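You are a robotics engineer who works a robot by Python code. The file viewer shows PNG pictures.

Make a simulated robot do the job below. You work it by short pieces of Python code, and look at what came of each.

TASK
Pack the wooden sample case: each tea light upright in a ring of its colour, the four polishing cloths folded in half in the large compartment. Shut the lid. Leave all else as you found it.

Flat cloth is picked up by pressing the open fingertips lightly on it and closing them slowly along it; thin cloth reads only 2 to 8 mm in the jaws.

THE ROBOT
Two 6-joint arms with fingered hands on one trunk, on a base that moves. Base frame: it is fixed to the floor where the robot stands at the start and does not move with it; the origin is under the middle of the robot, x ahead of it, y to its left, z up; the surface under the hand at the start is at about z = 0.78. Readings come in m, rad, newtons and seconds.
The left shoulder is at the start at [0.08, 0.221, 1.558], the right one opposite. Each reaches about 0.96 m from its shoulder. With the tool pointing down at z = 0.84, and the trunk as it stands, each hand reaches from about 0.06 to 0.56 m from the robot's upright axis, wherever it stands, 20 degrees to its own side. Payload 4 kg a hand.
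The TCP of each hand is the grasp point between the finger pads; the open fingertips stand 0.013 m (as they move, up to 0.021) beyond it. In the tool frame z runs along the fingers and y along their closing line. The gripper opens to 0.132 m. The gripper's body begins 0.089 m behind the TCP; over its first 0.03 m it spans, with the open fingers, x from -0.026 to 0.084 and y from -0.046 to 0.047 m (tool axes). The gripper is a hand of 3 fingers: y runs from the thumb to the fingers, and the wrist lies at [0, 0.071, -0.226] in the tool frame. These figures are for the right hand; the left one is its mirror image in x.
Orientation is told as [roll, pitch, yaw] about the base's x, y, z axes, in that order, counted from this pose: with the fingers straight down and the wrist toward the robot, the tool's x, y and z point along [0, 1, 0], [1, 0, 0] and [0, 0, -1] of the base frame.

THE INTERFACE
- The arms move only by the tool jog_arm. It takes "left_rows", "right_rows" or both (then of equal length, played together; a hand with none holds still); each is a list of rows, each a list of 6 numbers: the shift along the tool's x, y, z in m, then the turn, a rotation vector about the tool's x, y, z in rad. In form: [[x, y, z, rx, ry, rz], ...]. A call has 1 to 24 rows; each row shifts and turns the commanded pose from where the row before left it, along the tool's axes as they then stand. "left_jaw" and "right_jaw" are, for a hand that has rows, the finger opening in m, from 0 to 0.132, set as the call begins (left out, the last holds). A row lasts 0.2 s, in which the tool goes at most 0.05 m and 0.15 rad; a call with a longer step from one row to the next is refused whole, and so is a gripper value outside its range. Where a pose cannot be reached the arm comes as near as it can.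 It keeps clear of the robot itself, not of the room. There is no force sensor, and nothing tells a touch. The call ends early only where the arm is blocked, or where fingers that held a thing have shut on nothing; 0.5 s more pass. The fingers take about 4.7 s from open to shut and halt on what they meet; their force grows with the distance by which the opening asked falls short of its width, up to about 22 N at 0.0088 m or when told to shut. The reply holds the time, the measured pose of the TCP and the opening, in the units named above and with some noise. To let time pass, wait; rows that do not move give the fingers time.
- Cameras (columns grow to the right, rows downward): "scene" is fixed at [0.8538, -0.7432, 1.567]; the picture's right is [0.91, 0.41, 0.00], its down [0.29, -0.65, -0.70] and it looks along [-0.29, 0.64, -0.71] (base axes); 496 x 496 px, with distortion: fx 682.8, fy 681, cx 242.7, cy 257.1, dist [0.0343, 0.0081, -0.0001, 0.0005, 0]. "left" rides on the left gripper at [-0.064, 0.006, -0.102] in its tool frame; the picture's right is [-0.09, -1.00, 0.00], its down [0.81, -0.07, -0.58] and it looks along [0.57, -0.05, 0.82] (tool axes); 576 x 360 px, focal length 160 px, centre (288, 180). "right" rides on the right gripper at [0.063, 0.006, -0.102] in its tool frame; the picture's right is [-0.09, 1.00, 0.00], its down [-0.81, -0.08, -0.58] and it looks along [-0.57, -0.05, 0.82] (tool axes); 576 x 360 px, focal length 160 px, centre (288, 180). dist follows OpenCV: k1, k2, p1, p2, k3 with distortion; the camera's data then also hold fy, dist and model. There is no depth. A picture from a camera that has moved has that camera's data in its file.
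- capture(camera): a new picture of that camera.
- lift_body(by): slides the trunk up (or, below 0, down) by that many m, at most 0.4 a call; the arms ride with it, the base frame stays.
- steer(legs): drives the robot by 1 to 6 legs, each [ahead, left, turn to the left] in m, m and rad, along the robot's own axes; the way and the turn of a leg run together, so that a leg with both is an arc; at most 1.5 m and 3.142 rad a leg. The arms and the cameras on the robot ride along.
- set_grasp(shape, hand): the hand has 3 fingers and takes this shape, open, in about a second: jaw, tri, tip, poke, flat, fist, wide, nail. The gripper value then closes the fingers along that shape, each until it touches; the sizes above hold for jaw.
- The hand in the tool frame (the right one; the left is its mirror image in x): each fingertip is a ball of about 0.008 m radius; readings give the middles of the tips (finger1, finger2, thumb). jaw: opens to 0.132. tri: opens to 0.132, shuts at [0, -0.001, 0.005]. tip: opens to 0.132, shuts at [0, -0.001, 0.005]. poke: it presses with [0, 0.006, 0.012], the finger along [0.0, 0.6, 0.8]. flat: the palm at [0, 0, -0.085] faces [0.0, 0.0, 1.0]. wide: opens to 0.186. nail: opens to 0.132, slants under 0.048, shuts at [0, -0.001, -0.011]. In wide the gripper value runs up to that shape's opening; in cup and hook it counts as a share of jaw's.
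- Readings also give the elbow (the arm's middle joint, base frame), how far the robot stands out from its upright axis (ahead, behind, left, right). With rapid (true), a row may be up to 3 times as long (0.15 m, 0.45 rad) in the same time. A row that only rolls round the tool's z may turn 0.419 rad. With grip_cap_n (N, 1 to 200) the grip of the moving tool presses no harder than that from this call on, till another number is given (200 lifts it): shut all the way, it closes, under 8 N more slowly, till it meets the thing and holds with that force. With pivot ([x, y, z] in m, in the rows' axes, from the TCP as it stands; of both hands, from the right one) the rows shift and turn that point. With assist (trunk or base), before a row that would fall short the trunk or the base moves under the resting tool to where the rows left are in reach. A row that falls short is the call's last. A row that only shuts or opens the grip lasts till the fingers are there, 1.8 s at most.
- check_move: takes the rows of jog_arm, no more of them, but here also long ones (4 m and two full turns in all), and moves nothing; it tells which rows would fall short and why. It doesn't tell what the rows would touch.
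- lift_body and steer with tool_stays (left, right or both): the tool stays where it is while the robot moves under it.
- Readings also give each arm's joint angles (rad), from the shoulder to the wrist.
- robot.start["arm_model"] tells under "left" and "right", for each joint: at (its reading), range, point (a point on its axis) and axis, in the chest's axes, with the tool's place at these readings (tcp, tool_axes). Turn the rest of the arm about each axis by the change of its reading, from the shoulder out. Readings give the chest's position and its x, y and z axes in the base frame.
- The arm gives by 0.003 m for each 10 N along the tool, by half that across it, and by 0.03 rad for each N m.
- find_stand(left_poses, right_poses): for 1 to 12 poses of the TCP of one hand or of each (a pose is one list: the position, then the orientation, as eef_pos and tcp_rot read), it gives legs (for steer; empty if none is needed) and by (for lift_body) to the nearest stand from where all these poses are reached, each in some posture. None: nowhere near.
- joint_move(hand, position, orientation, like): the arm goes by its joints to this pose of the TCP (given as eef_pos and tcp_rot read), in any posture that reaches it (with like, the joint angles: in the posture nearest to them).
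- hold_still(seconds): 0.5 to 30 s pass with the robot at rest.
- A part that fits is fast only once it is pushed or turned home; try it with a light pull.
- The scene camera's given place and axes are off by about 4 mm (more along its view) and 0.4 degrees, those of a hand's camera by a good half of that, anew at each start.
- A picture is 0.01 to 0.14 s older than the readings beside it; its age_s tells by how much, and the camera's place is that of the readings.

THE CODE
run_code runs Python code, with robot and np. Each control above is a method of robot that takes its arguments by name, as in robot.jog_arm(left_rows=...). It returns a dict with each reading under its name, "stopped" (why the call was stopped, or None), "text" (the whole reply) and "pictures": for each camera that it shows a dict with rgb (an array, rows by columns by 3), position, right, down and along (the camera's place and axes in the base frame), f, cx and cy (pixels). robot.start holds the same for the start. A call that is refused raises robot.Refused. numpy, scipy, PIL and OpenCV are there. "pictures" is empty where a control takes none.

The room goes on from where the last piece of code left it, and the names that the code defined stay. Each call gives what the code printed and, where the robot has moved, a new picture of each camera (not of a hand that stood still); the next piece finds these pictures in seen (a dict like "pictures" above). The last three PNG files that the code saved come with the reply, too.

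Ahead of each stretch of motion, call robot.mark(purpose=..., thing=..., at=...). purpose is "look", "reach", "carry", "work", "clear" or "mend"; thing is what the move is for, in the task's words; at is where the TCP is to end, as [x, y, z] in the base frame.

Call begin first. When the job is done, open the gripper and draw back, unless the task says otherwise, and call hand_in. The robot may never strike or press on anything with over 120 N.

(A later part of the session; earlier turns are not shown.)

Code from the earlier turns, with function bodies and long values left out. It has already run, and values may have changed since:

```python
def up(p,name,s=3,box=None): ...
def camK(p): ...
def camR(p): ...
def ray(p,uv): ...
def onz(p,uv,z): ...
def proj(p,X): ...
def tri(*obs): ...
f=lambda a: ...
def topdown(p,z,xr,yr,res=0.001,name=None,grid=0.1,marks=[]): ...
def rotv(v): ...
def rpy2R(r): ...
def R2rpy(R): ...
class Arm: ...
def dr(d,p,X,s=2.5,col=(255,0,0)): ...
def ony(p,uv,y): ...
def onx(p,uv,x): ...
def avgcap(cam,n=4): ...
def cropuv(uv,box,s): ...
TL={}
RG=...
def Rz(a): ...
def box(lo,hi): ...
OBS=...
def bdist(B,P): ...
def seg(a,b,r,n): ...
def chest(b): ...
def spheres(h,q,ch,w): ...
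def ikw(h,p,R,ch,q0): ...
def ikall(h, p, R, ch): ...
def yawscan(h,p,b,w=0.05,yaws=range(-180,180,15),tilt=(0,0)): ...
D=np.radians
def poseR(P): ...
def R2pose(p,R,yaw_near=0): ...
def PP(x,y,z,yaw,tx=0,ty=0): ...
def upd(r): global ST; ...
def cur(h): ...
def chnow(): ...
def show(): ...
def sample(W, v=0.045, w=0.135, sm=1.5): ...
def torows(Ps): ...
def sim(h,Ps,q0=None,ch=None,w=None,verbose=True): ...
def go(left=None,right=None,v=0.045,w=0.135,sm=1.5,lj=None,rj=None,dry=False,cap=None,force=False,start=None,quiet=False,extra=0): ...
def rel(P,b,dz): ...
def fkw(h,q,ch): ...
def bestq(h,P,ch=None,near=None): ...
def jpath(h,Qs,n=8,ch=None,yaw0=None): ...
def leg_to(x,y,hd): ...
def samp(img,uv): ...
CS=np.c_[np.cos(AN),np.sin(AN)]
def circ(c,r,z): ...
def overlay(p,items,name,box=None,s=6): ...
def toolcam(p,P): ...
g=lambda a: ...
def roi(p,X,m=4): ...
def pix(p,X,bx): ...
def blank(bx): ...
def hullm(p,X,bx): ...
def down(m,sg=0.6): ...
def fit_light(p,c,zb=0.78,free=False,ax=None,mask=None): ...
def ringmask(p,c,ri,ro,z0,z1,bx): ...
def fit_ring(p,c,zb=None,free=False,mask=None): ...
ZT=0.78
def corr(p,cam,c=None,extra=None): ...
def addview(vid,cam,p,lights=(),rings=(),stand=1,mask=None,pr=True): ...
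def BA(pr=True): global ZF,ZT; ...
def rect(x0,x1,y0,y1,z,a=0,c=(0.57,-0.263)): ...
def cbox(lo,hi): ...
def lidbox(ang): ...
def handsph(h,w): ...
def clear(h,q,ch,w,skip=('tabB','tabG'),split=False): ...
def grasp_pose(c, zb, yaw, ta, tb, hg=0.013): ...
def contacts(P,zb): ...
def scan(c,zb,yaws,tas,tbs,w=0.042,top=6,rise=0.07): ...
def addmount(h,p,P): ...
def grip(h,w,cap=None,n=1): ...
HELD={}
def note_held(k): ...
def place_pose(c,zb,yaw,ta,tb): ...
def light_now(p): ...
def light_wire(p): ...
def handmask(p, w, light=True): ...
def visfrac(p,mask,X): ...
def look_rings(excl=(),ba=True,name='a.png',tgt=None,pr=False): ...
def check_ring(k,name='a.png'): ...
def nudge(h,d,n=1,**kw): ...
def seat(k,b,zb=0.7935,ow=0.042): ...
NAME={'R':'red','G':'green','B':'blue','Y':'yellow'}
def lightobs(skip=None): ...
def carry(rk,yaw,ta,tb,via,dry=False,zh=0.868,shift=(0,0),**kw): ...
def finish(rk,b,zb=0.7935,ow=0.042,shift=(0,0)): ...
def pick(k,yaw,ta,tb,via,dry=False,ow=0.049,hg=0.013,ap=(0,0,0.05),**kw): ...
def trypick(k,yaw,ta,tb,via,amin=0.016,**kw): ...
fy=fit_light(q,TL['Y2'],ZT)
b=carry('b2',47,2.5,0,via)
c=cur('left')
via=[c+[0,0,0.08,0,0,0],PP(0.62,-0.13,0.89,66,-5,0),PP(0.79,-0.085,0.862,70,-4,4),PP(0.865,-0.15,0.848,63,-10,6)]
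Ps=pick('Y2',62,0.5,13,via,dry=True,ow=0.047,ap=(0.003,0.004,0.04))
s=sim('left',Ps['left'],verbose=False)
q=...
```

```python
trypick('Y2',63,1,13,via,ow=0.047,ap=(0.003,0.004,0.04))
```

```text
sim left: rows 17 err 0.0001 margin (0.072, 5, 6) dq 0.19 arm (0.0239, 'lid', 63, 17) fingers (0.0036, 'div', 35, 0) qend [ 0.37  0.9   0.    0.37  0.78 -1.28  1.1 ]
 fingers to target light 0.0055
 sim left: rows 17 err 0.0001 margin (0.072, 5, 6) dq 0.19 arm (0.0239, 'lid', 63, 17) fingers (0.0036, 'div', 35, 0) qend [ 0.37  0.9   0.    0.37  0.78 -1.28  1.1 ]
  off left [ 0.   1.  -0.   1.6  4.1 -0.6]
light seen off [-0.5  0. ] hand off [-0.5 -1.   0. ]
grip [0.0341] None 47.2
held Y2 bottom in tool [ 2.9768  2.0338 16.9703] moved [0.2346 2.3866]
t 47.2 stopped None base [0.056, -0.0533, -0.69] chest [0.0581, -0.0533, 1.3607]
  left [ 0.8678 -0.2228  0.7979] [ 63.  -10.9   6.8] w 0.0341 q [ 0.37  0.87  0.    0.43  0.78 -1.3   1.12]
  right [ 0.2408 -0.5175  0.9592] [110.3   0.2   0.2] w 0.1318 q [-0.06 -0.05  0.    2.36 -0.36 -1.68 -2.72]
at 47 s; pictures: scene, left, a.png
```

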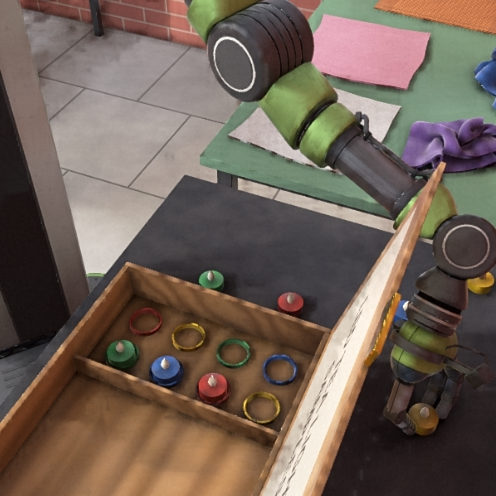

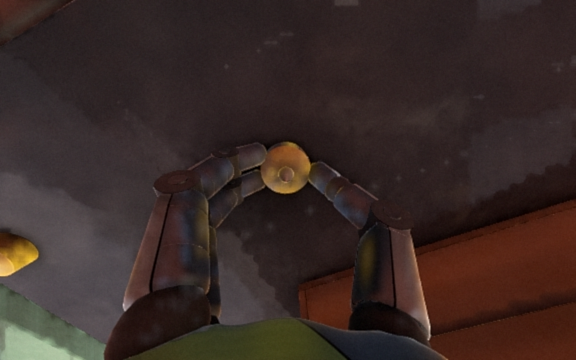

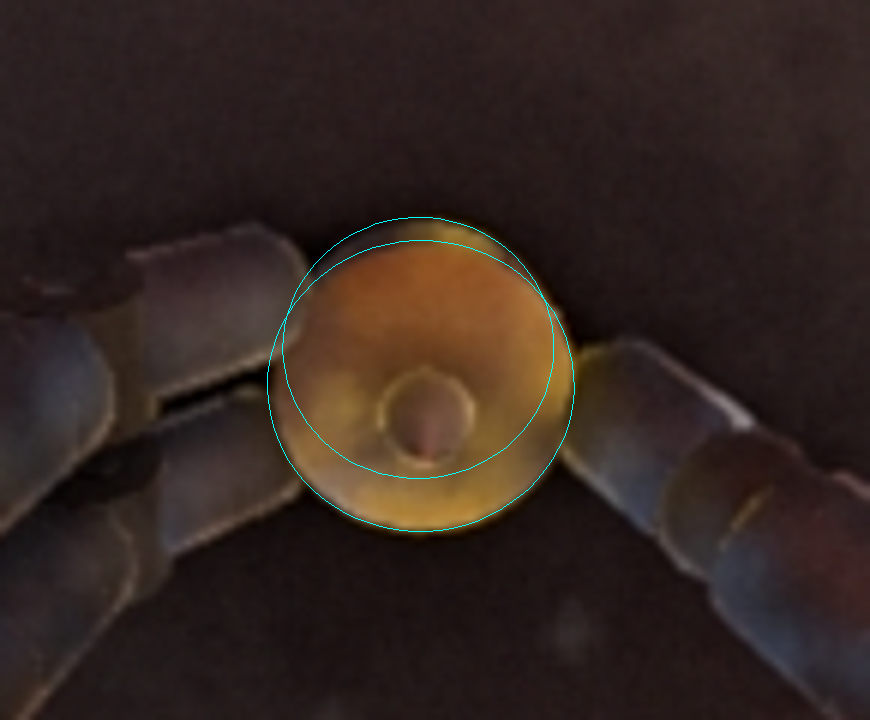

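```python
c=cur('left')
via=[c+[0.003,0.01,0.04,0,0,0],PP(0.86,-0.15,0.855,63,-10,6),PP(0.78,-0.085,0.875,68,-8,4),PP(0.665,-0.125,0.895,60,-11,5)]
def trycarry(rk,yaw,ta,tb,via,amin=0.015,**kw):
    lightobs(HELD['k']);c=np.array(RG[rk])+kw.get('shift',(0,0))
    W=list(via)+[place_pose(c,kw.get('zh',0.868),yaw,ta,tb),place_pose(c,0.802,yaw,ta,tb)]
    Ps=sample({'left':[cur('left')]+W},[0.045]*(len(W)-1)+[0.026]);s=sim('left',Ps['left'],verbose=False)
    if s['arm']>amin and s['err']<0.001 and s['fing']>0: return carry(rk,yaw,ta,tb,via,**kw)
    carry(rk,yaw,ta,tb,via,dry=True,**kw);print('not run')
b=trycarry('y2',50,-1,13,via)
```

```text
final 0.42 ((0.0239, 'lid', 53), (0.0042, 'div', 36))
 sim left: rows 16 err 0.0001 margin (0.089, 5, 8) dq 0.22 arm (0.025, 'lid', 63, 0) fingers (0.0085, 'cB', 24, 16) qend [ 0.11  0.34  0.    1.41  0.7  -1.6   1.45]
 light clearance (np.float64(0.021141233131780013), 'div')
light bottom [ 0.6771 -0.2958  0.8009] off ring mm [ 0.9 -0.6] tilt [-1.4 -1.6]
at 51 s; pictures: scene, left, a.png
```

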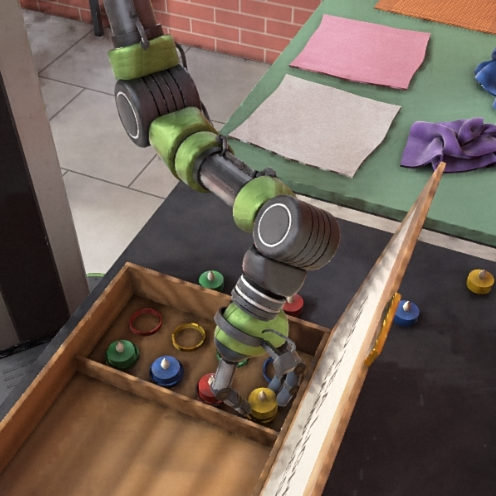

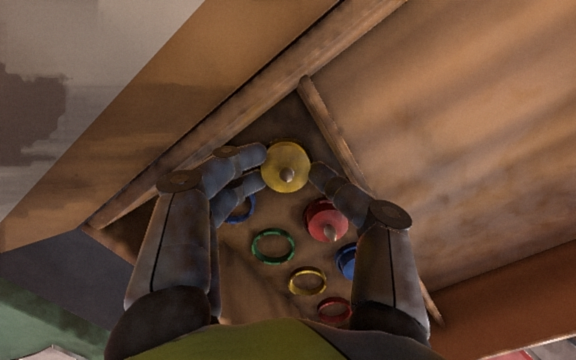

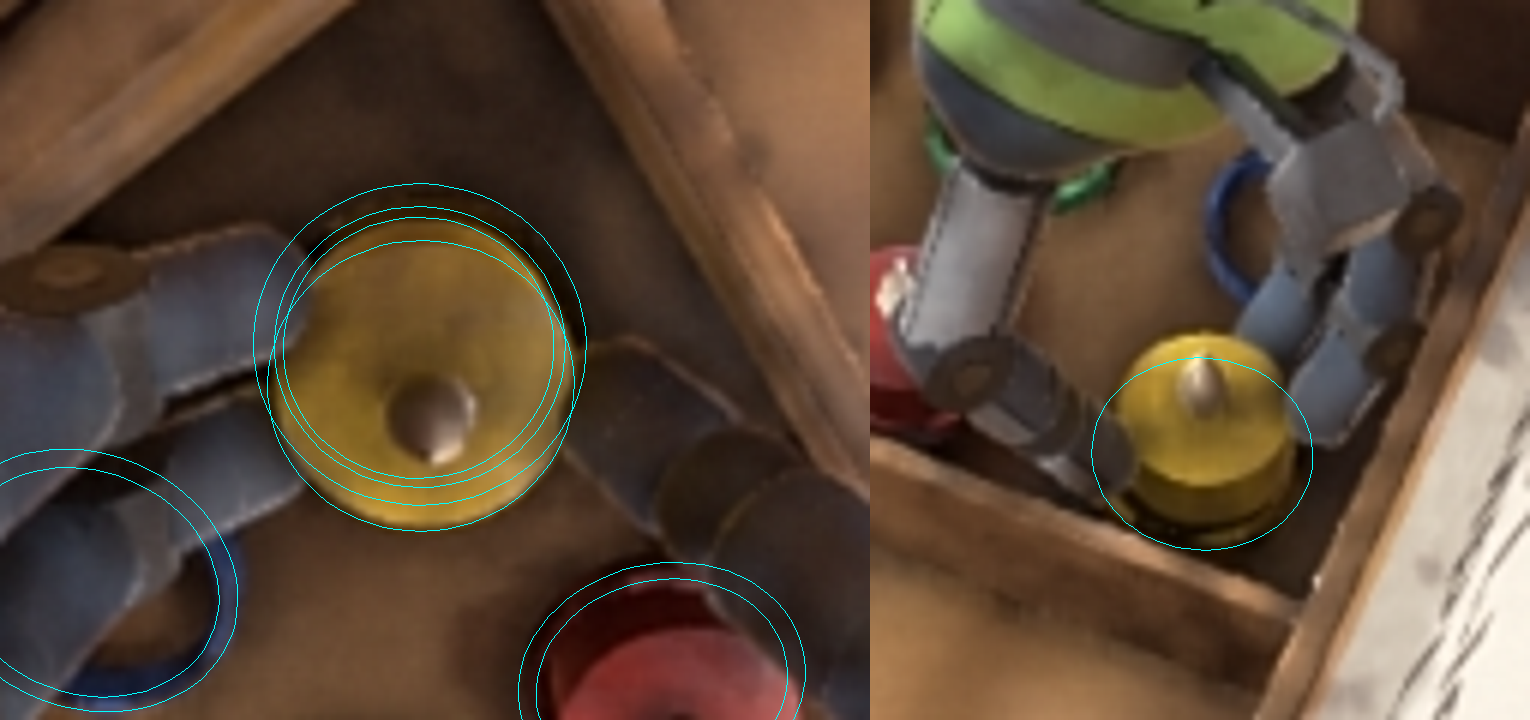

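```python
finish('y2',b,zb=0.7945)
def scan2(k,yaws,tas,tbs,top=8,ch=None,w=0.041,h='left',zb=0.7945):
    out=[];ch=ch or chnow()
    for y in yaws:
      for ta in tas:
        for tb in tbs:
            P=grasp_pose(RG[k],zb,y,ta,tb,0.0125);ct=contacts(P,zb)
            if ct.max()-ct.min()>10: continue
            q,mg=bestq(h,P,ch)
            if q is None or mg<0.04: continue
            P2=P.copy();P2[2]+=0.07;q2,mg2=bestq(h,P2,ch)
            if mg2<0.02: continue
            a,fg=clear(h,q,ch,w,split=True)
            out.append((round(float(min(fg[0],a[0]-0.008,0.004)-0.0006*max(ct.max()-ct.min()-4,0)),4),y,ta,tb,fg[:2],a[:2],round(float(min(mg,mg2)),2),round(float(q[6]),1),ct.round(0)))
    out.sort(key=lambda o:-o[0])
    for o in out[:top]:print('  ',o)
for n in [n for n in OBS if n.startswith('tl_')]: del OBS[n]
for k in('r1','b1'):
    print(k);scan2(k,range(10,280,8),(-9,-6,-3,0,3,6,9),(-20,-15,-10,-5,0,5,10,15,20))
```

```text
light bottom [ 0.6766 -0.2956  0.7962] off ring mm [ 0.5 -0.5] tilt [-1.5 -1.6]
grip [0.0413] None 52.4
light bottom [ 0.6764 -0.2955  0.7952] off ring mm [ 0.3 -0.4] tilt [-1.5 -1.6]
r1
   (-0.0033, 178, -9, 0, (-0.0015, 'cF'), (0.0487, 'cL'), 0.26, -2.2, array([16., 16.,  9.]))
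   (-0.0034, 146, -9, 0, (-0.0016, 'cF'), (0.0531, 'cL'), 0.21, -2.7, array([16., 16.,  9.]))
   (-0.0034, 154, -9, -5, (-0.001, 'cF'), (0.0487, 'cL'), 0.35, -2.6, array([17., 15.,  9.]))
   (-0.0035, 162, -9, -10, (-0.0005, 'cF'), (0.0429, 'cL'), 0.38, -2.5, array([18., 14.,  9.]))
   (-0.0037, 178, -9, -5, (-0.0013, 'cF'), (0.0437, 'cL'), 0.33, -2.2, array([17., 15.,  9.]))
   (-0.0038, 146, -6, 0, (-0.0036, 'cF'), (0.0516, 'cL'), 0.23, -2.7, array([15., 15., 10.]))
   (-0.0039, 154, -6, -5, (-0.0031, 'cF'), (0.0476, 'cL'), 0.36, -2.6, array([16., 14., 10.]))
   (-0.0039, 186, -9, 0, (-0.0021, 'cF'), (0.0463, 'cL'), 0.2, -2.1, array([16., 16.,  9.]))
b1
   (0.0016, 226, 6, 5, (0.0036, 'cB'), (0.0283, 'lid'), 0.14, -1.7, array([ 9., 11., 16.]))
   (0.0012, 218, 6, 0, (0.0026, 'cB'), (0.0351, 'lid'), 0.27, -1.8, array([10., 10., 16.]))
   (0.0011, 226, 3, 5, (0.0015, 'cB'), (0.0241, 'lid'), 0.14, -1.7, array([10., 12., 15.]))
   (0.001, 218, 9, 0, (0.0052, 'cB'), (0.0399, 'lid'), 0.28, -1.7, array([ 8.,  8., 17.]))
   (0.0008, 226, 9, 0, (0.0038, 'cL'), (0.0398, 'lid'), 0.19, -1.6, array([ 8.,  8., 17.]))
   (0.0006, 210, 6, -10, (0.0032, 'cB'), (0.0422, 'cL'), 0.46, -1.8, array([12.,  8., 16.]))
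   (0.0005, 218, 6, -5, (0.0025, 'cL'), (0.0411, 'lid'), 0.32, -1.7, array([11.,  9., 16.]))
   (0.0004, 210, 9, -5, (0.0042, 'cB'), (0.0448, 'lid'), 0.42, -1.8, array([ 9.,  7., 17.]))
at 52 s; pictures: scene, left, a.png, b.png
```

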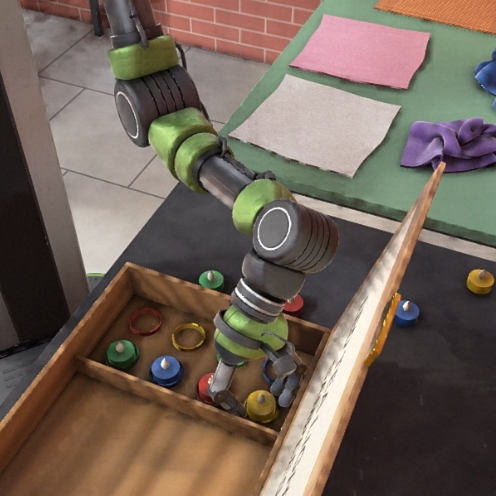

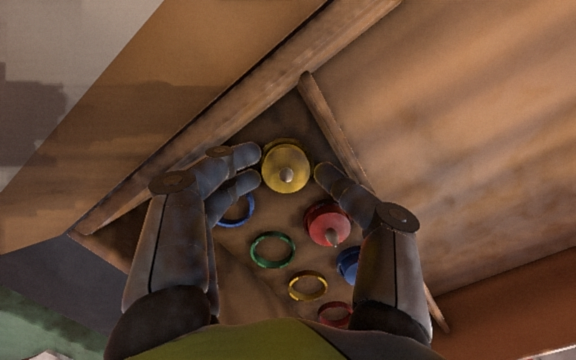

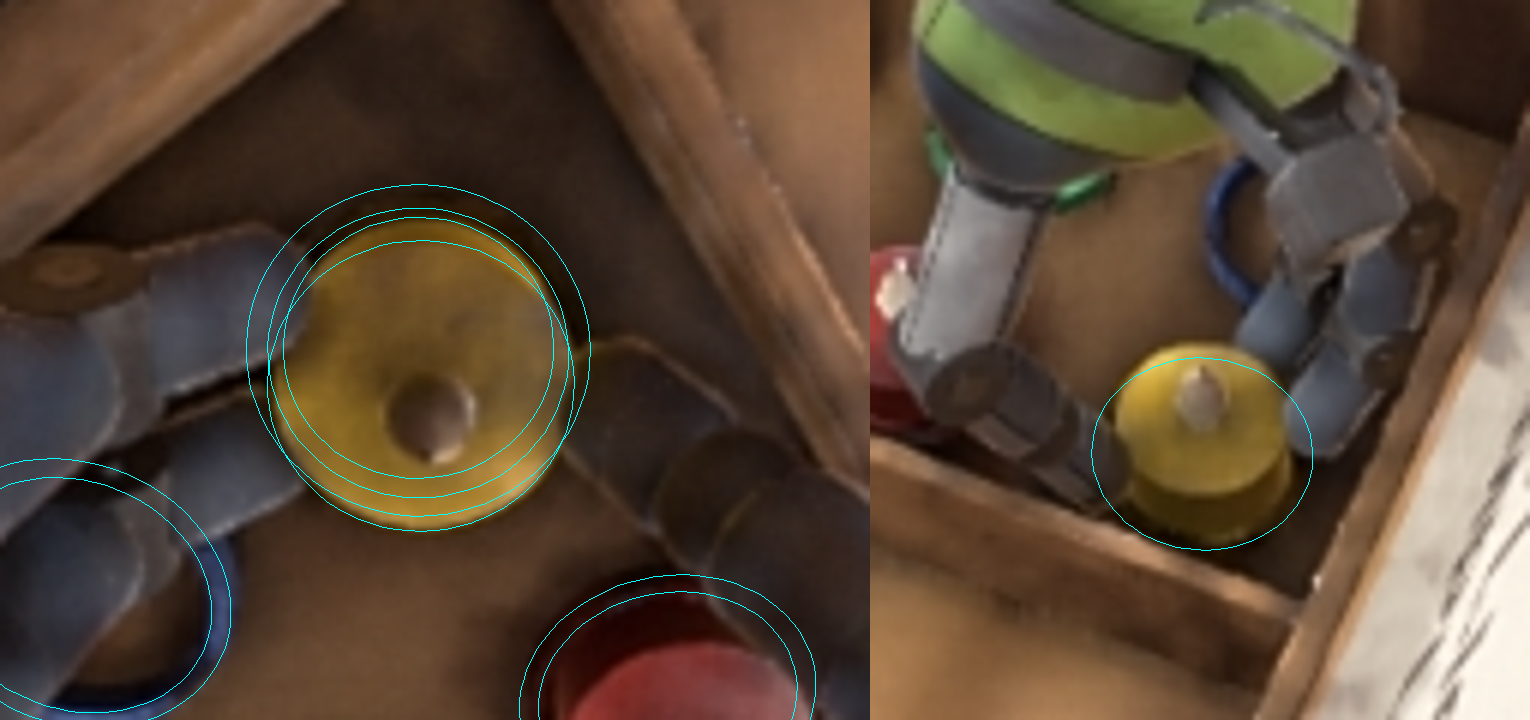

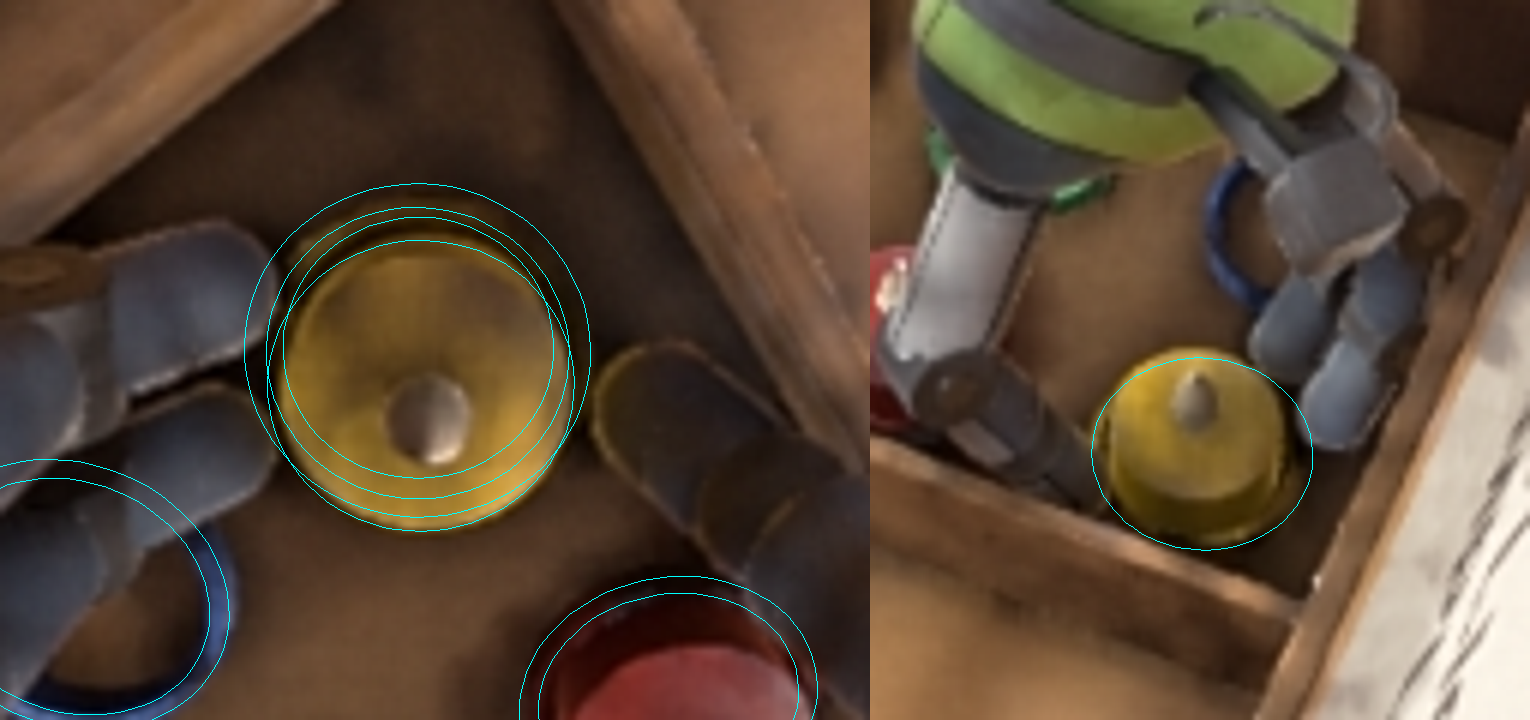

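```python
for h,b,ys in[('left',(0.057,-0.053,-0.69,1.45),range(-70,70,8)),('left',(0.057,-0.053,-0.69,1.52),range(-70,70,8)),('right',(0.057,-0.053,-0.69,1.42),range(-70,70,8)),('left',(0.06,-0.55,0,1.40),range(-70,-10,6)),('left',(0.06,-0.7,0,1.40),range(-70,-10,6))]:
    print(h,b);scan2('r1',ys,(-6,-3,0,3,6,9),(-20,-15,-10,-5,0,5,10,15,20),top=4,ch=chest(b),h=h)
```

```text
left (0.057, -0.053, -0.69, 1.45)
   (0.0015, 42, -3, -20, (0.0042, 'cL'), (0.0527, 'cF'), 0.03, 1.7, array([18.,  9., 12.]))
   (0.0014, 42, -6, -20, (0.004, 'cF'), (0.0488, 'cF'), 0.03, 1.8, array([19., 11., 10.]))
   (0.0007, 42, -3, -15, (0.002, 'cL'), (0.0513, 'cF'), 0.07, 1.7, array([17., 10., 12.]))
   (0.0004, 42, 0, -20, (0.0029, 'cL'), (0.0565, 'cF'), 0.03, 1.7, array([16.,  8., 13.]))
left (0.057, -0.053, -0.69, 1.52)
   (0.0019, 34, 3, -15, (0.0035, 'cL'), (0.0544, 'cL'), 0.15, 1.4, array([14.,  8., 15.]))
   (0.0015, 34, 0, -20, (0.004, 'cF'), (0.0527, 'cF'), 0.12, 1.5, array([16.,  8., 13.]))
   (0.0015, 34, 3, -20, (0.006, 'cL'), (0.0561, 'div'), 0.11, 1.4, array([15.,  7., 15.]))
   (0.0015, 42, -3, -20, (0.0042, 'cL'), (0.0527, 'cF'), 0.19, 1.6, array([18.,  9., 12.]))
right (0.057, -0.053, -0.69, 1.42)
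   (-0.0044, -62, 6, -15, (-0.0012, 'cL'), (0.0402, 'cF'), 0.05, 0.9, array([13.,  7., 16.]))
   (-0.0047, -62, 3, -20, (-0.0022, 'cL'), (0.0352, 'cF'), 0.11, 0.9, array([15.,  7., 15.]))
   (-0.0051, -62, 3, -15, (-0.0035, 'cL'), (0.0393, 'cF'), 0.06, 1.0, array([14.,  8., 15.]))
   (-0.0063, -62, 3, -10, (-0.0053, 'cL'), (0.0435, 'cF'), 0.03, 1.0, array([13.,  9., 15.]))
left (0.06, -0.55, 0, 1.4)
   (-0.005, -58, 3, -20, (-0.0025, 'cF'), (0.0323, 'cF'), 0.06, -1.0, array([15.,  7., 15.]))
   (-0.0051, -64, 6, -15, (-0.0019, 'cL'), (0.0374, 'cF'), 0.06, -1.1, array([13.,  7., 16.]))
   (-0.0054, -58, 0, -15, (-0.0041, 'cL'), (0.0382, 'cF'), 0.03, -1.1, array([15.,  9., 13.]))
   (-0.0055, -64, 3, -20, (-0.003, 'cL'), (0.0343, 'cF'), 0.14, -1.1, array([15.,  7., 15.]))
left (0.06, -0.7, 0, 1.4)
   (0.0016, -46, 6, -5, (0.0036, 'cL'), (0.0461, 'cF'), 0.04, -1.3, array([11.,  9., 16.]))
   (0.0011, -46, 3, -5, (0.0015, 'cL'), (0.0468, 'cF'), 0.05, -1.4, array([12., 10., 15.]))
   (0.0004, -46, 9, -5, (0.0059, 'cL'), (0.0452, 'cF'), 0.03, -1.3, array([ 9.,  7., 17.]))
   (0.0002, -52, 6, -10, (0.0028, 'cL'), (0.0392, 'cF'), 0.16, -1.4, array([12.,  8., 16.]))
at 52 s; pictures: none, as the robot has not moved
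```

```python
for cz in(1.36,1.40,1.43):
    ch=chest((0.0577,-0.053,-0.69,cz));o=[]
    for zb,tb in((0.7945,-17),(0.802,-16),(0.82,-12),(0.84,-6),(0.868,0)):
        P=grasp_pose(RG['r1'],zb,39,-1,tb);q,mg=bestq('left',P,ch);o.append((zb,round(float(mg),2),clear('left',q,ch,0.042,split=True)[1][:2]))
    print(cz,o)
    print('  Y1',[(y,round(float(bestq('left',grasp_pose(TL['Y1'],ZT,y,0,0),ch)[1]),2)) for y in(-160,-145,-130,-115)])
    print('  b1',[(z,round(float(bestq('left',grasp_pose(RG['b1'],z,-140,6,2),ch)[1]),2)) for z in(0.794,0.868)],'B1',[(y,round(float(bestq('left',grasp_pose(TL['B1'],ZT,y,5,0),ch)[1]),2)) for y in(-175,-160,-145,-130)])
```

```text
1.36 [(0.7945, -0.01, (0.0034, 'cL')), (0.802, -0.02, (0.0029, 'cL')), (0.82, -0.03, (0.0027, 'cL')), (0.84, -0.01, (0.005, 'cL')), (0.868, -0.01, (0.0247, 'cL'))]
  Y1 [(-160, 0.38), (-145, 0.71), (-130, 0.84), (-115, 0.71)]
  b1 [(0.794, 0.36), (0.868, 0.22)] B1 [(-175, 0.31), (-160, 0.63), (-145, 0.76), (-130, 0.6)]
1.4 [(0.7945, 0.07, (0.0033, 'cL')), (0.802, 0.06, (0.0029, 'cL')), (0.82, 0.06, (0.0027, 'cL')), (0.84, 0.08, (0.005, 'cL')), (0.868, 0.08, (0.0247, 'cL'))]
  Y1 [(-160, 0.44), (-145, 0.76), (-130, 0.64), (-115, 0.41)]
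  b1 [(0.794, 0.44), (0.868, 0.29)] B1 [(-175, 0.35), (-160, 0.7), (-145, 0.86), (-130, 0.69)]
1.43 [(0.7945, 0.14, (0.0033, 'cL')), (0.802, 0.13, (0.0029, 'cL')), (0.82, 0.12, (0.0027, 'cL')), (0.84, 0.14, (0.005, 'cL')), (0.868, 0.15, (0.0247, 'cL'))]
  Y1 [(-160, 0.51), (-145, 0.57), (-130, 0.34), (-115, -1.0)]
  b1 [(0.794, 0.51), (0.868, 0.35)] B1 [(-175, 0.4), (-160, 0.76), (-145, 0.93), (-130, 0.77)]
at 52 s; pictures: none, as the robot has not moved
```

```python
robot.mark(purpose="reach",thing="red tea light",at=[float(TL['R1'][0]),float(TL['R1'][1]),0.799])
upd(robot.lift_body(by=0.05));show()
lightobs('R1');scan(TL['R1'],ZT,range(30,120,10),(-1,),(-13,),w=0.047,top=9)
c=cur('left')
via=[c+[-0.004,0.004,0.035,0,0,0],PP(0.645,-0.19,0.885,50,-2,-2)]
Ps=pick('R1',55,-1,-13,via,dry=True,ow=0.047,ap=(0,0,0.065))
check_ring('y2');
```

```text
t 53.5 stopped None base [0.056, -0.0533, -0.69] chest [0.0575, -0.0533, 1.4106]
  left [ 0.6741 -0.2967  0.861 ] [ 50.3 -10.5   7.5] w 0.0416 q [ 0.1   0.33  0.    1.39  0.7  -1.58  1.44]
  right [ 0.2408 -0.5171  1.0084] [110.3   0.2   0.2] w 0.1318 q [-0.06 -0.06  0.    2.36 -0.37 -1.68 -2.72]
   (np.float64(0.0043), 100, -1, -13, (0.0077, 'cL'), (0.0467, 'cL'), 0.35, array([16., 10., 13.]))
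   (np.float64(0.0043), 110, -1, -13, (0.0122, 'cL'), (0.0504, 'cL'), 0.45, array([16., 10., 13.]))
   (np.float64(0.002), 90, -1, -13, (0.0047, 'cL'), (0.0434, 'cL'), 0.25, array([16., 10., 13.]))
   (np.float64(0.001), 70, -1, -13, (0.0037, 'cL'), (0.0209, 'lid'), 0.07, array([16., 10., 13.]))
   (np.float64(0.0007), 80, -1, -13, (0.0034, 'cL'), (0.0362, 'lid'), 0.16, array([16., 10., 13.]))
 sim left: rows 10 err 0.0102 margin (0.0, 5, 6) dq 0.10 arm (0.0053, 'lid', 53, 10) fingers (0.0077, 'cL', 45, 10) qend [ 0.37  0.31  0.    1.24  0.63 -1.91  1.47]
 fingers to target light 0.0055
light bottom [ 0.6767 -0.2956  0.8438] off ring mm [ 0.6 -0.5] tilt [-1.5 -1.6]
at 54 s; pictures: scene, right, left, a.png
```

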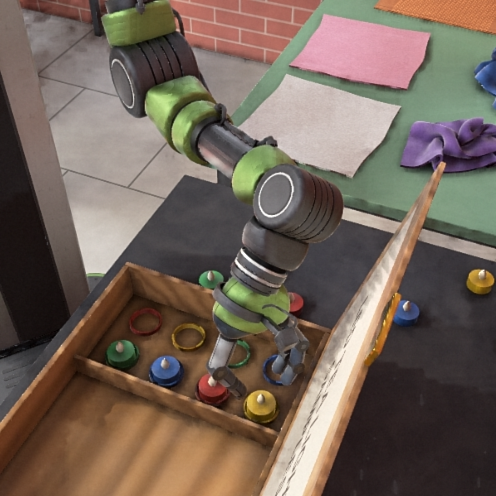

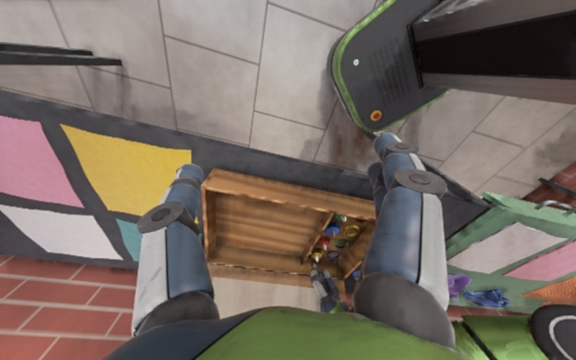

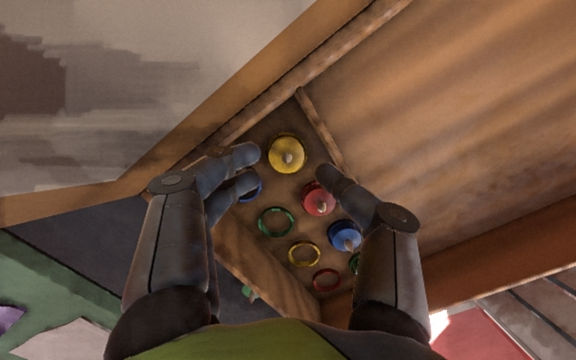

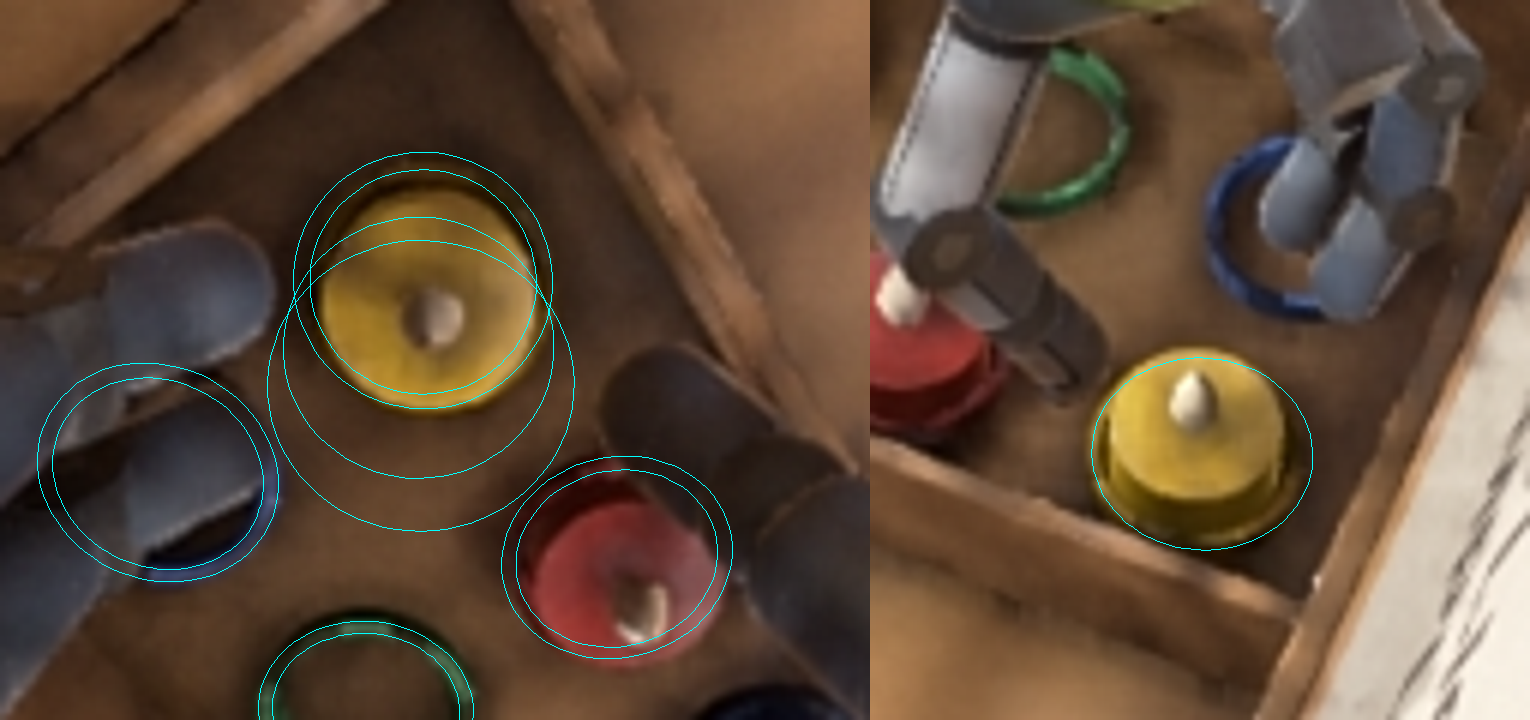

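```python
via=[c+[-0.004,0.004,0.03,0,0,0],PP(0.652,-0.17,0.89,82,0,0)]
trypick('R1',105,-1,-13,via,ow=0.047,ap=(0,0.004,0.07))
```

```text
sim left: rows 13 err 0.0001 margin (0.353, 5, 5) dq 0.11 arm (0.0271, 'lid', 53, 6) fingers (0.0091, 'cB', 16, 0) qend [ 0.46  0.14  0.    1.48  0.69 -1.45  2.13]
 fingers to target light 0.0055
 sim left: rows 13 err 0.0001 margin (0.353, 5, 5) dq 0.11 arm (0.0271, 'lid', 53, 6) fingers (0.0091, 'cB', 16, 0) qend [ 0.46  0.14  0.    1.48  0.69 -1.45  2.13]
  off left [ 1.  -0.2  0.8 -5.  -2.5  1.6]
light seen off [-1.4  0.2] hand off [-2.3  0.4 -0.8]
grip [0.032] None 58.0
held R1 bottom in tool [-0.6626  1.6997 18.6858] moved [-2.2403  0.7661]
t 58.0 stopped None base [0.056, -0.0533, -0.69] chest [0.0576, -0.0531, 1.4103]
  left [ 0.6462 -0.1121  0.799 ] [104.7  12.6   2.5] w 0.032 q [ 0.46  0.13  0.    1.48  0.7  -1.46  2.12]
  right [ 0.2408 -0.5169  1.0091] [110.3   0.2   0.2] w 0.1318 q [-0.06 -0.05  0.    2.36 -0.37 -1.69 -2.72]
at 58 s; pictures: scene, left, a.png
```

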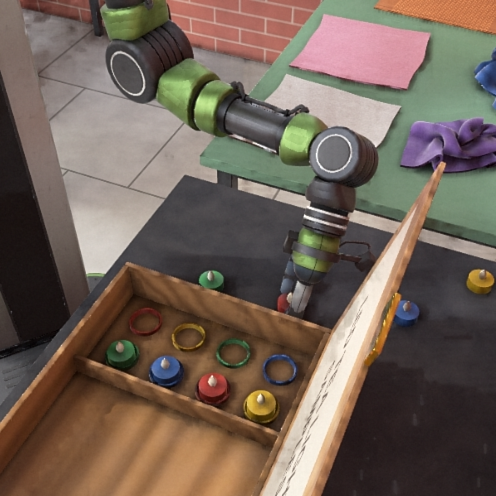

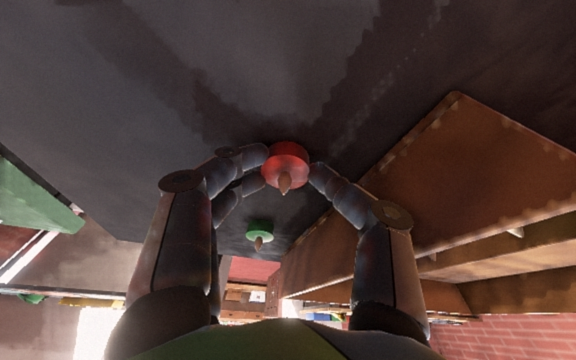

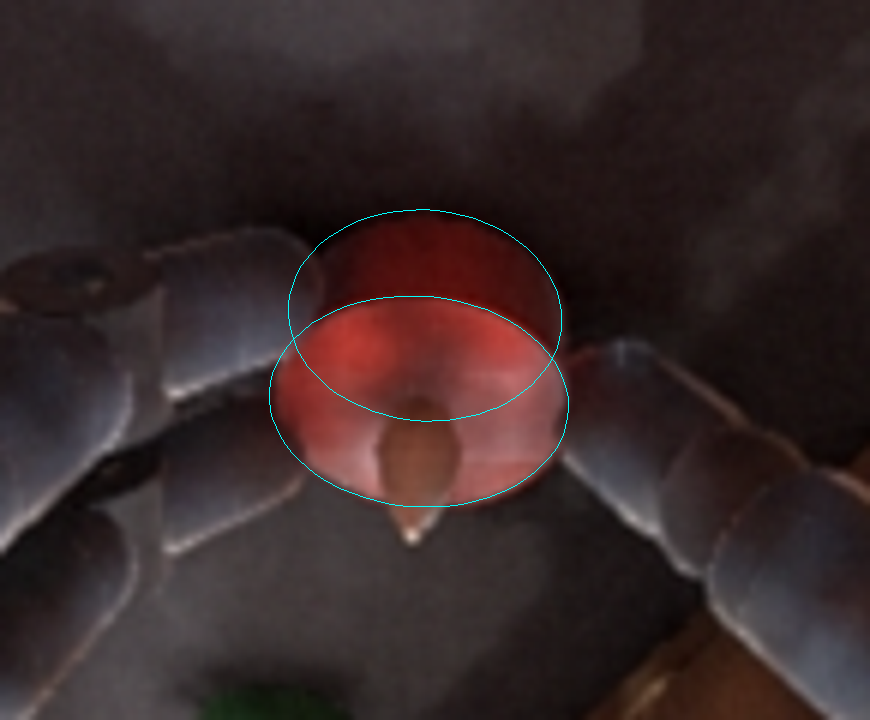

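```python
def carry(rk,yaw,ta,tb,via,dry=False,zh=0.868,shift=(0,0),hov=None,amin=0.012,**kw):
    lightobs(HELD['k']);c=np.array(RG[rk])+shift
    F=place_pose(c,0.7945,yaw,ta,tb);q,mg=bestq('left',F);print(' final',round(mg,2),clear('left',q,chnow(),0.042,split=True))
    W=list(via)+[place_pose(c,zh,*(hov or (yaw,ta,tb))),place_pose(c,0.815,yaw,ta,tb),place_pose(c,0.802,yaw,ta,tb)];v=[0.045]*(len(W)-2)+[0.026,0.02]
    Ps=go(W,v=v,dry=True,**kw)['left'];s=sim('left',Ps,verbose=False)
    B=np.array([P[:3]+poseR(P)@HELD['tool'] for P in Ps]);B=np.vstack([np.linspace(a,b,6) for a,b in zip(B[:-1],B[1:])])
    dm=min((bdist(O,B+np.r_[0.019*d,0]).min(),n) for n,O in OBS.items() if n not in('tabB','tabG') for d in CS[::9]);print(' light clearance',dm)
    if dry: return
    if dm[0]<0.007 or s['arm']<amin or s['err']>0.001 or s['fing']<0.001: print('not run');return
    robot.mark(purpose="carry",thing=NAME[HELD['k'][0]]+" tea light",at=[float(x) for x in F[:3]])
    go(W,v=v,quiet=True,**kw);b,q=check_ring(rk);return b
c=cur('left')
b=carry('r1',39,-1,-16.5,[c+[0,0.004,0.075,0,0,0],PP(0.58,-0.15,0.895,72,5,-2)],hov=(39,-1,-4),shift=(0.0003,-0.0005))
```

```text
final 0.1 ((0.0546, 'cF', 48), (0.0063, 'cF', 42))
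 sim left: rows 15 err 0.0001 margin (0.053, 5, 13) dq 0.15 arm (0.0496, 'cL', 48, 0) fingers (0.0106, 'cL', 7, 15) qend [-0.11  0.14  0.    1.53  0.7  -1.92  1.75]
 light clearance (np.float64(0.018550666139461512), 'cL')
light bottom [ 0.4657 -0.2314  0.802 ] off ring mm [ 0.7 -1. ] tilt [ 2.2 -3.2]
at 61 s; pictures: scene, left, a.png
```

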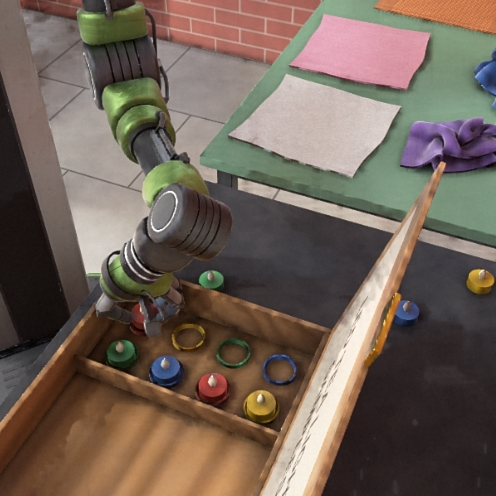

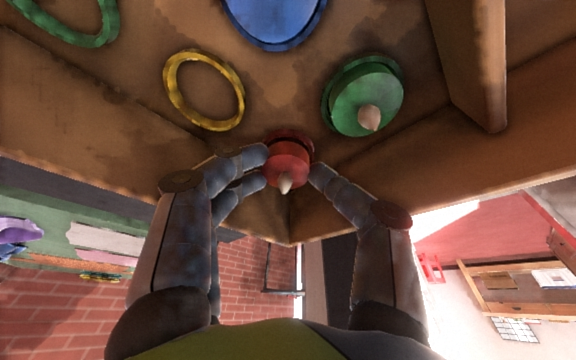

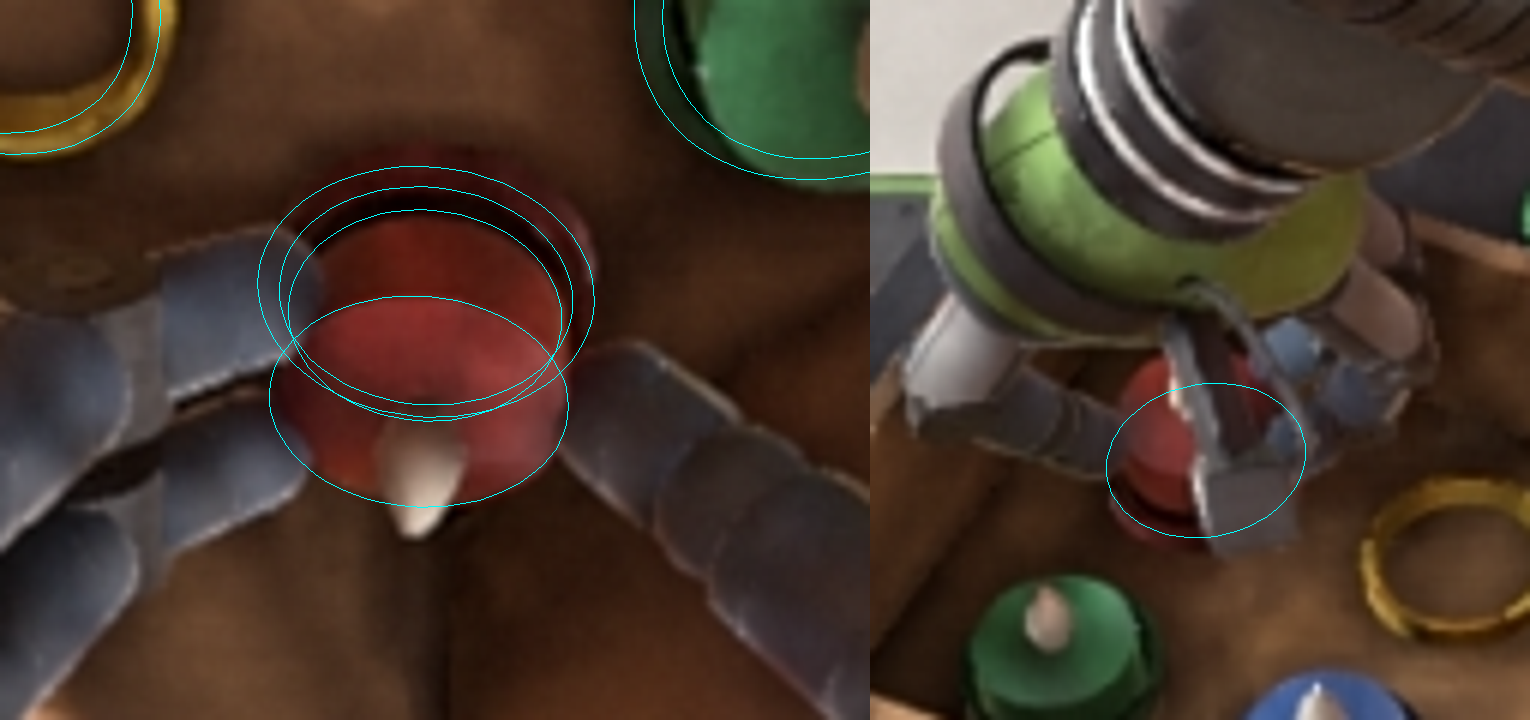

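```python
finish('r1',b,zb=0.7945,ow=0.041)
```

```text
light bottom [ 0.4655 -0.2308  0.7953] off ring mm [ 0.5 -0.4] tilt [ 2.2 -3.2]
grip [0.04] None 63.3
light bottom [ 0.4655 -0.2304  0.7949] off ring mm [ 0.6 -0. ] tilt [ 2.2 -3.1]
at 63 s; pictures: scene, left, a.png, b.png
```

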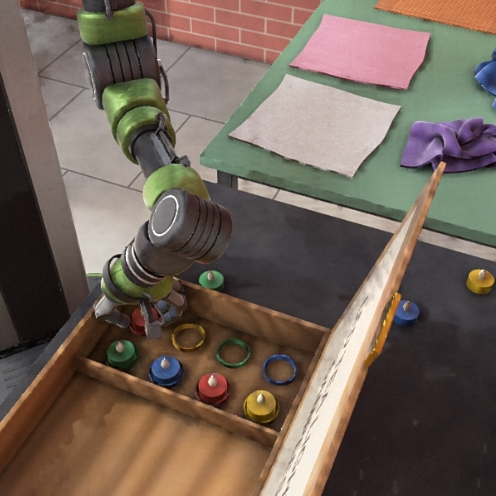

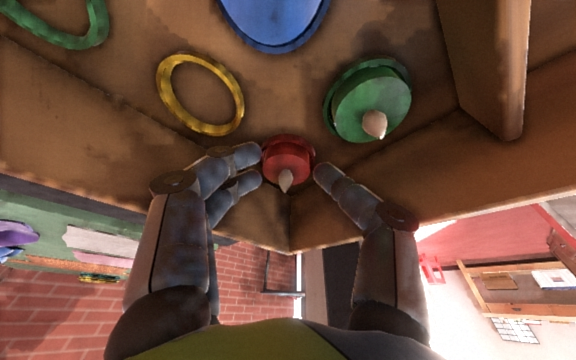

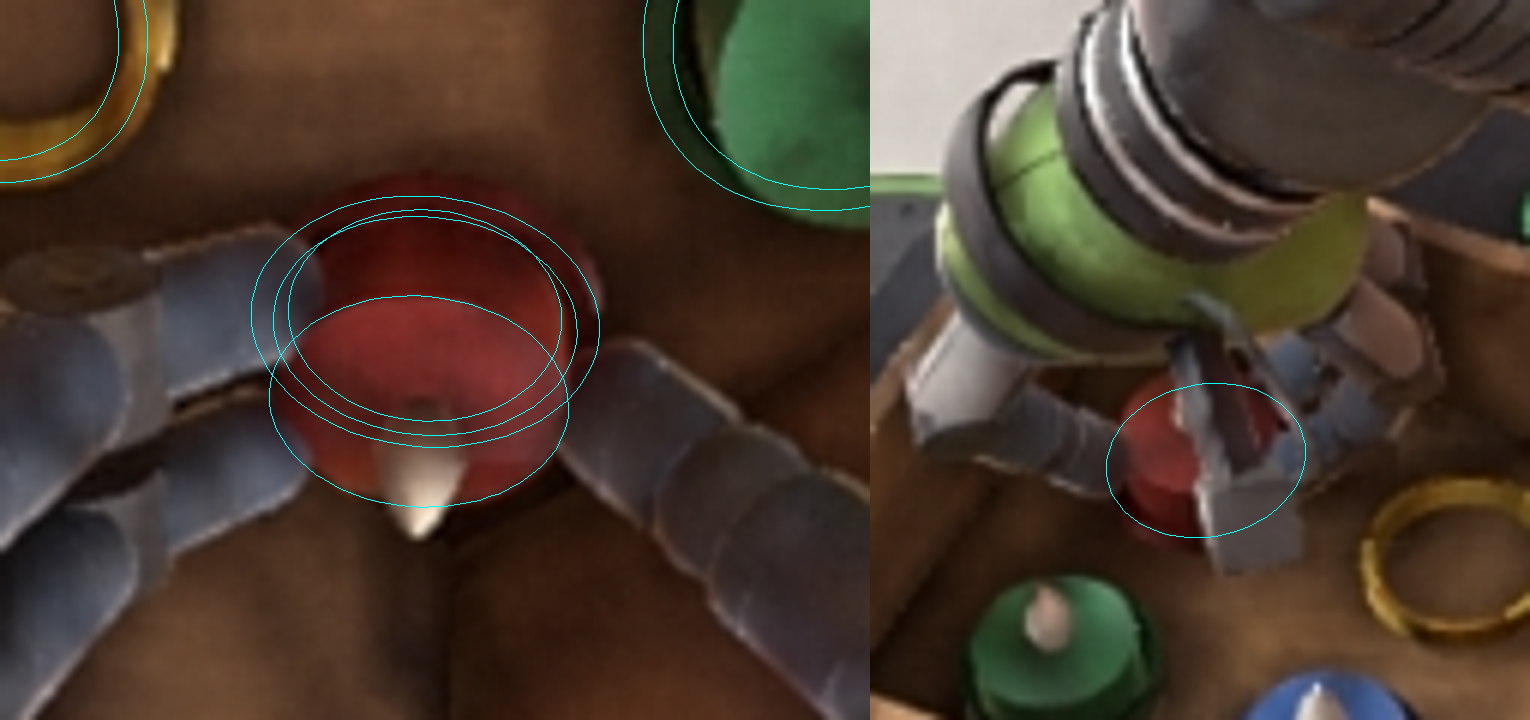

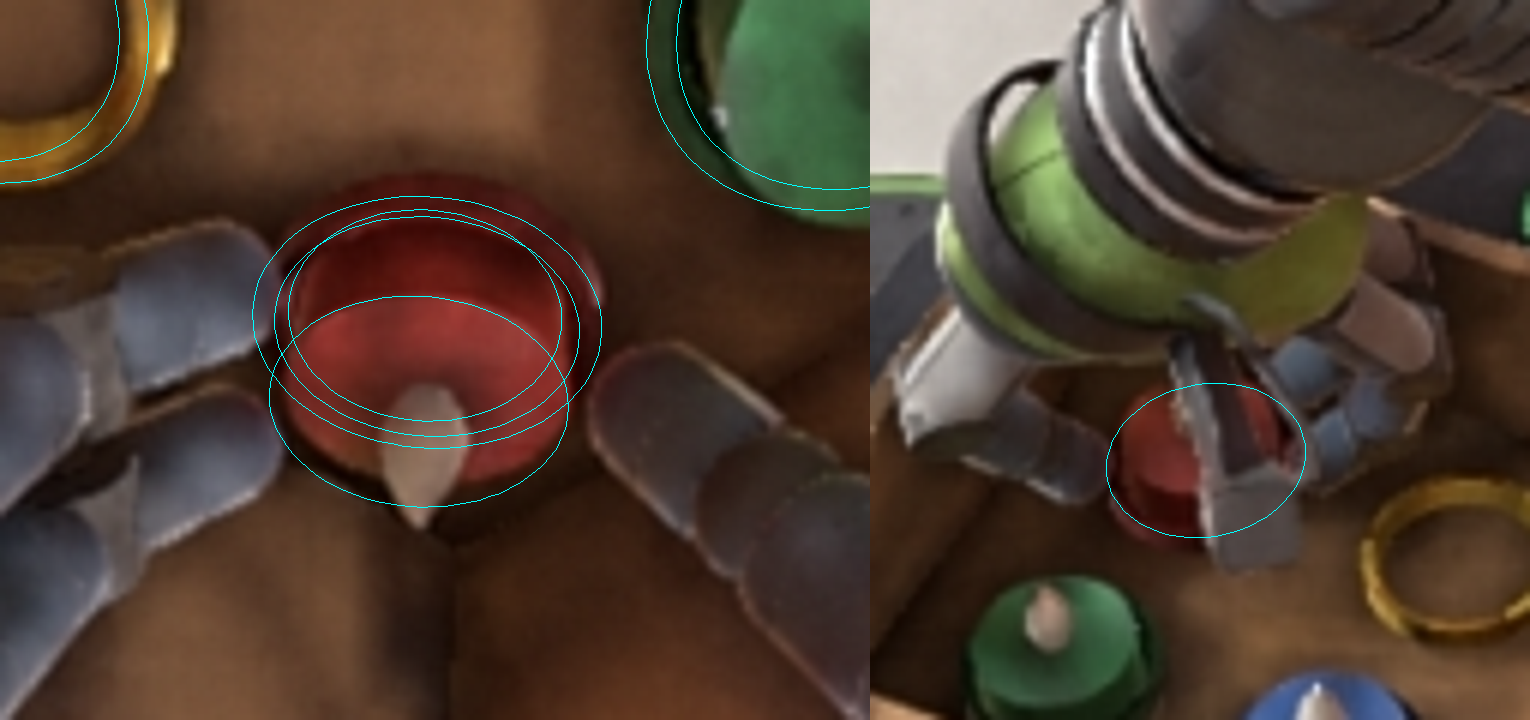

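```python
c=cur('left');U=grasp_pose(RG['r1'],0.875,39,-1,-2);U1=c+[0,0,0.022,0,0,0]
lightobs('Y1')
qa,_=bestq('left',U);A=grasp_pose(TL['Y1'],ZT,-145,0,0)+[-0.03,0,0.075,0,0,0];qb,_=bestq('left',A);print(qa,qb)
qm=(qa+qb)/2;qm[0]+=0.2;qm[5]=-1.8;qm[1]-=0.08;qm[3]+=0.05
J=jpath('left',[qa,qm,qb],n=5,yaw0=D(39))
for a in J:print(a[:3],np.degrees(a[3:]).round())
via=[U1,U]+J
Ps=pick('Y1',-145,0,0,via,dry=True,ow=0.047,ap=(0,0,0.045),w=0.145)
```

```text
[-0.0893  0.0014  0.      1.9307  0.7326 -1.9431  1.7498] [ 0.5933  0.4765  0.      1.2211 -0.4722 -1.1751 -2.3644]
[ 0.5459 -0.2269  0.8809] [ 30. -12.   5.]
[ 0.6187 -0.2118  0.8766] [ 18. -23.  11.]
[ 0.6784 -0.1873  0.8753] [  4. -30.  17.]
[ 0.7227 -0.1545  0.8728] [-13. -33.  23.]
[ 0.7505 -0.1133  0.8662] [-30. -32.  28.]
[ 0.7832 -0.11    0.8708] [-55. -28.  34.]
[ 0.8061 -0.094   0.8698] [-80. -21.  35.]
[ 0.8237 -0.0617  0.8653] [-104.  -12.   30.]
[ 0.8413 -0.0118  0.8636] [-125.   -4.   17.]
[0.8629 0.0528 0.8732] [-145.    0.    0.]
 sim left: rows 32 err 0.0001 margin (0.05, 5, 2) dq 0.20 arm (0.0549, 'cF', 48, 0) fingers (-0.0036, 'cL', 32, 10) qend [ 0.6   0.63  0.    0.74 -0.57 -0.89 -2.18]
 fingers to target light 0.0055
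at 63 s; pictures: none, as the robot has not moved
```

```python
via=[U1,U+[0,0,0.005,0,0,0],PP(0.58,-0.135,0.915,15,-22,9),PP(0.71,-0.03,0.915,-35,-26,14),PP(0.81,0.03,0.895,-100,-12,12)]
Ps=pick('Y1',-145,0,0,via,dry=True,ow=0.047,ap=(0,0,0.05),w=0.145)
s=sim('left',Ps['left'],verbose=False);print(s['Q'][:,5].round(2))
```

```text
sim left: rows 30 err 0.0965 margin (0.0, 5, 4) dq 0.23 arm (0.0549, 'cF', 48, 0) fingers (0.0051, 'cL', 5, 1) qend [ 0.6   0.63  0.    0.74 -0.57 -0.89 -2.18]
 fingers to target light 0.0055
[-1.91 -1.93 -1.96 -1.97 -2.01 -2.01 -2.01 -2.01 -2.01 -2.01 -2.01 -2.01 -2.01 -2.01 -2.01 -2.01 -2.01 -1.95 -1.87 -1.79 -1.7  -1.61 -1.52 -1.43 -1.34 -1.25
 -1.15 -1.06 -0.98 -0.91 -0.89]
at 63 s; pictures: none, as the robot has not moved
```

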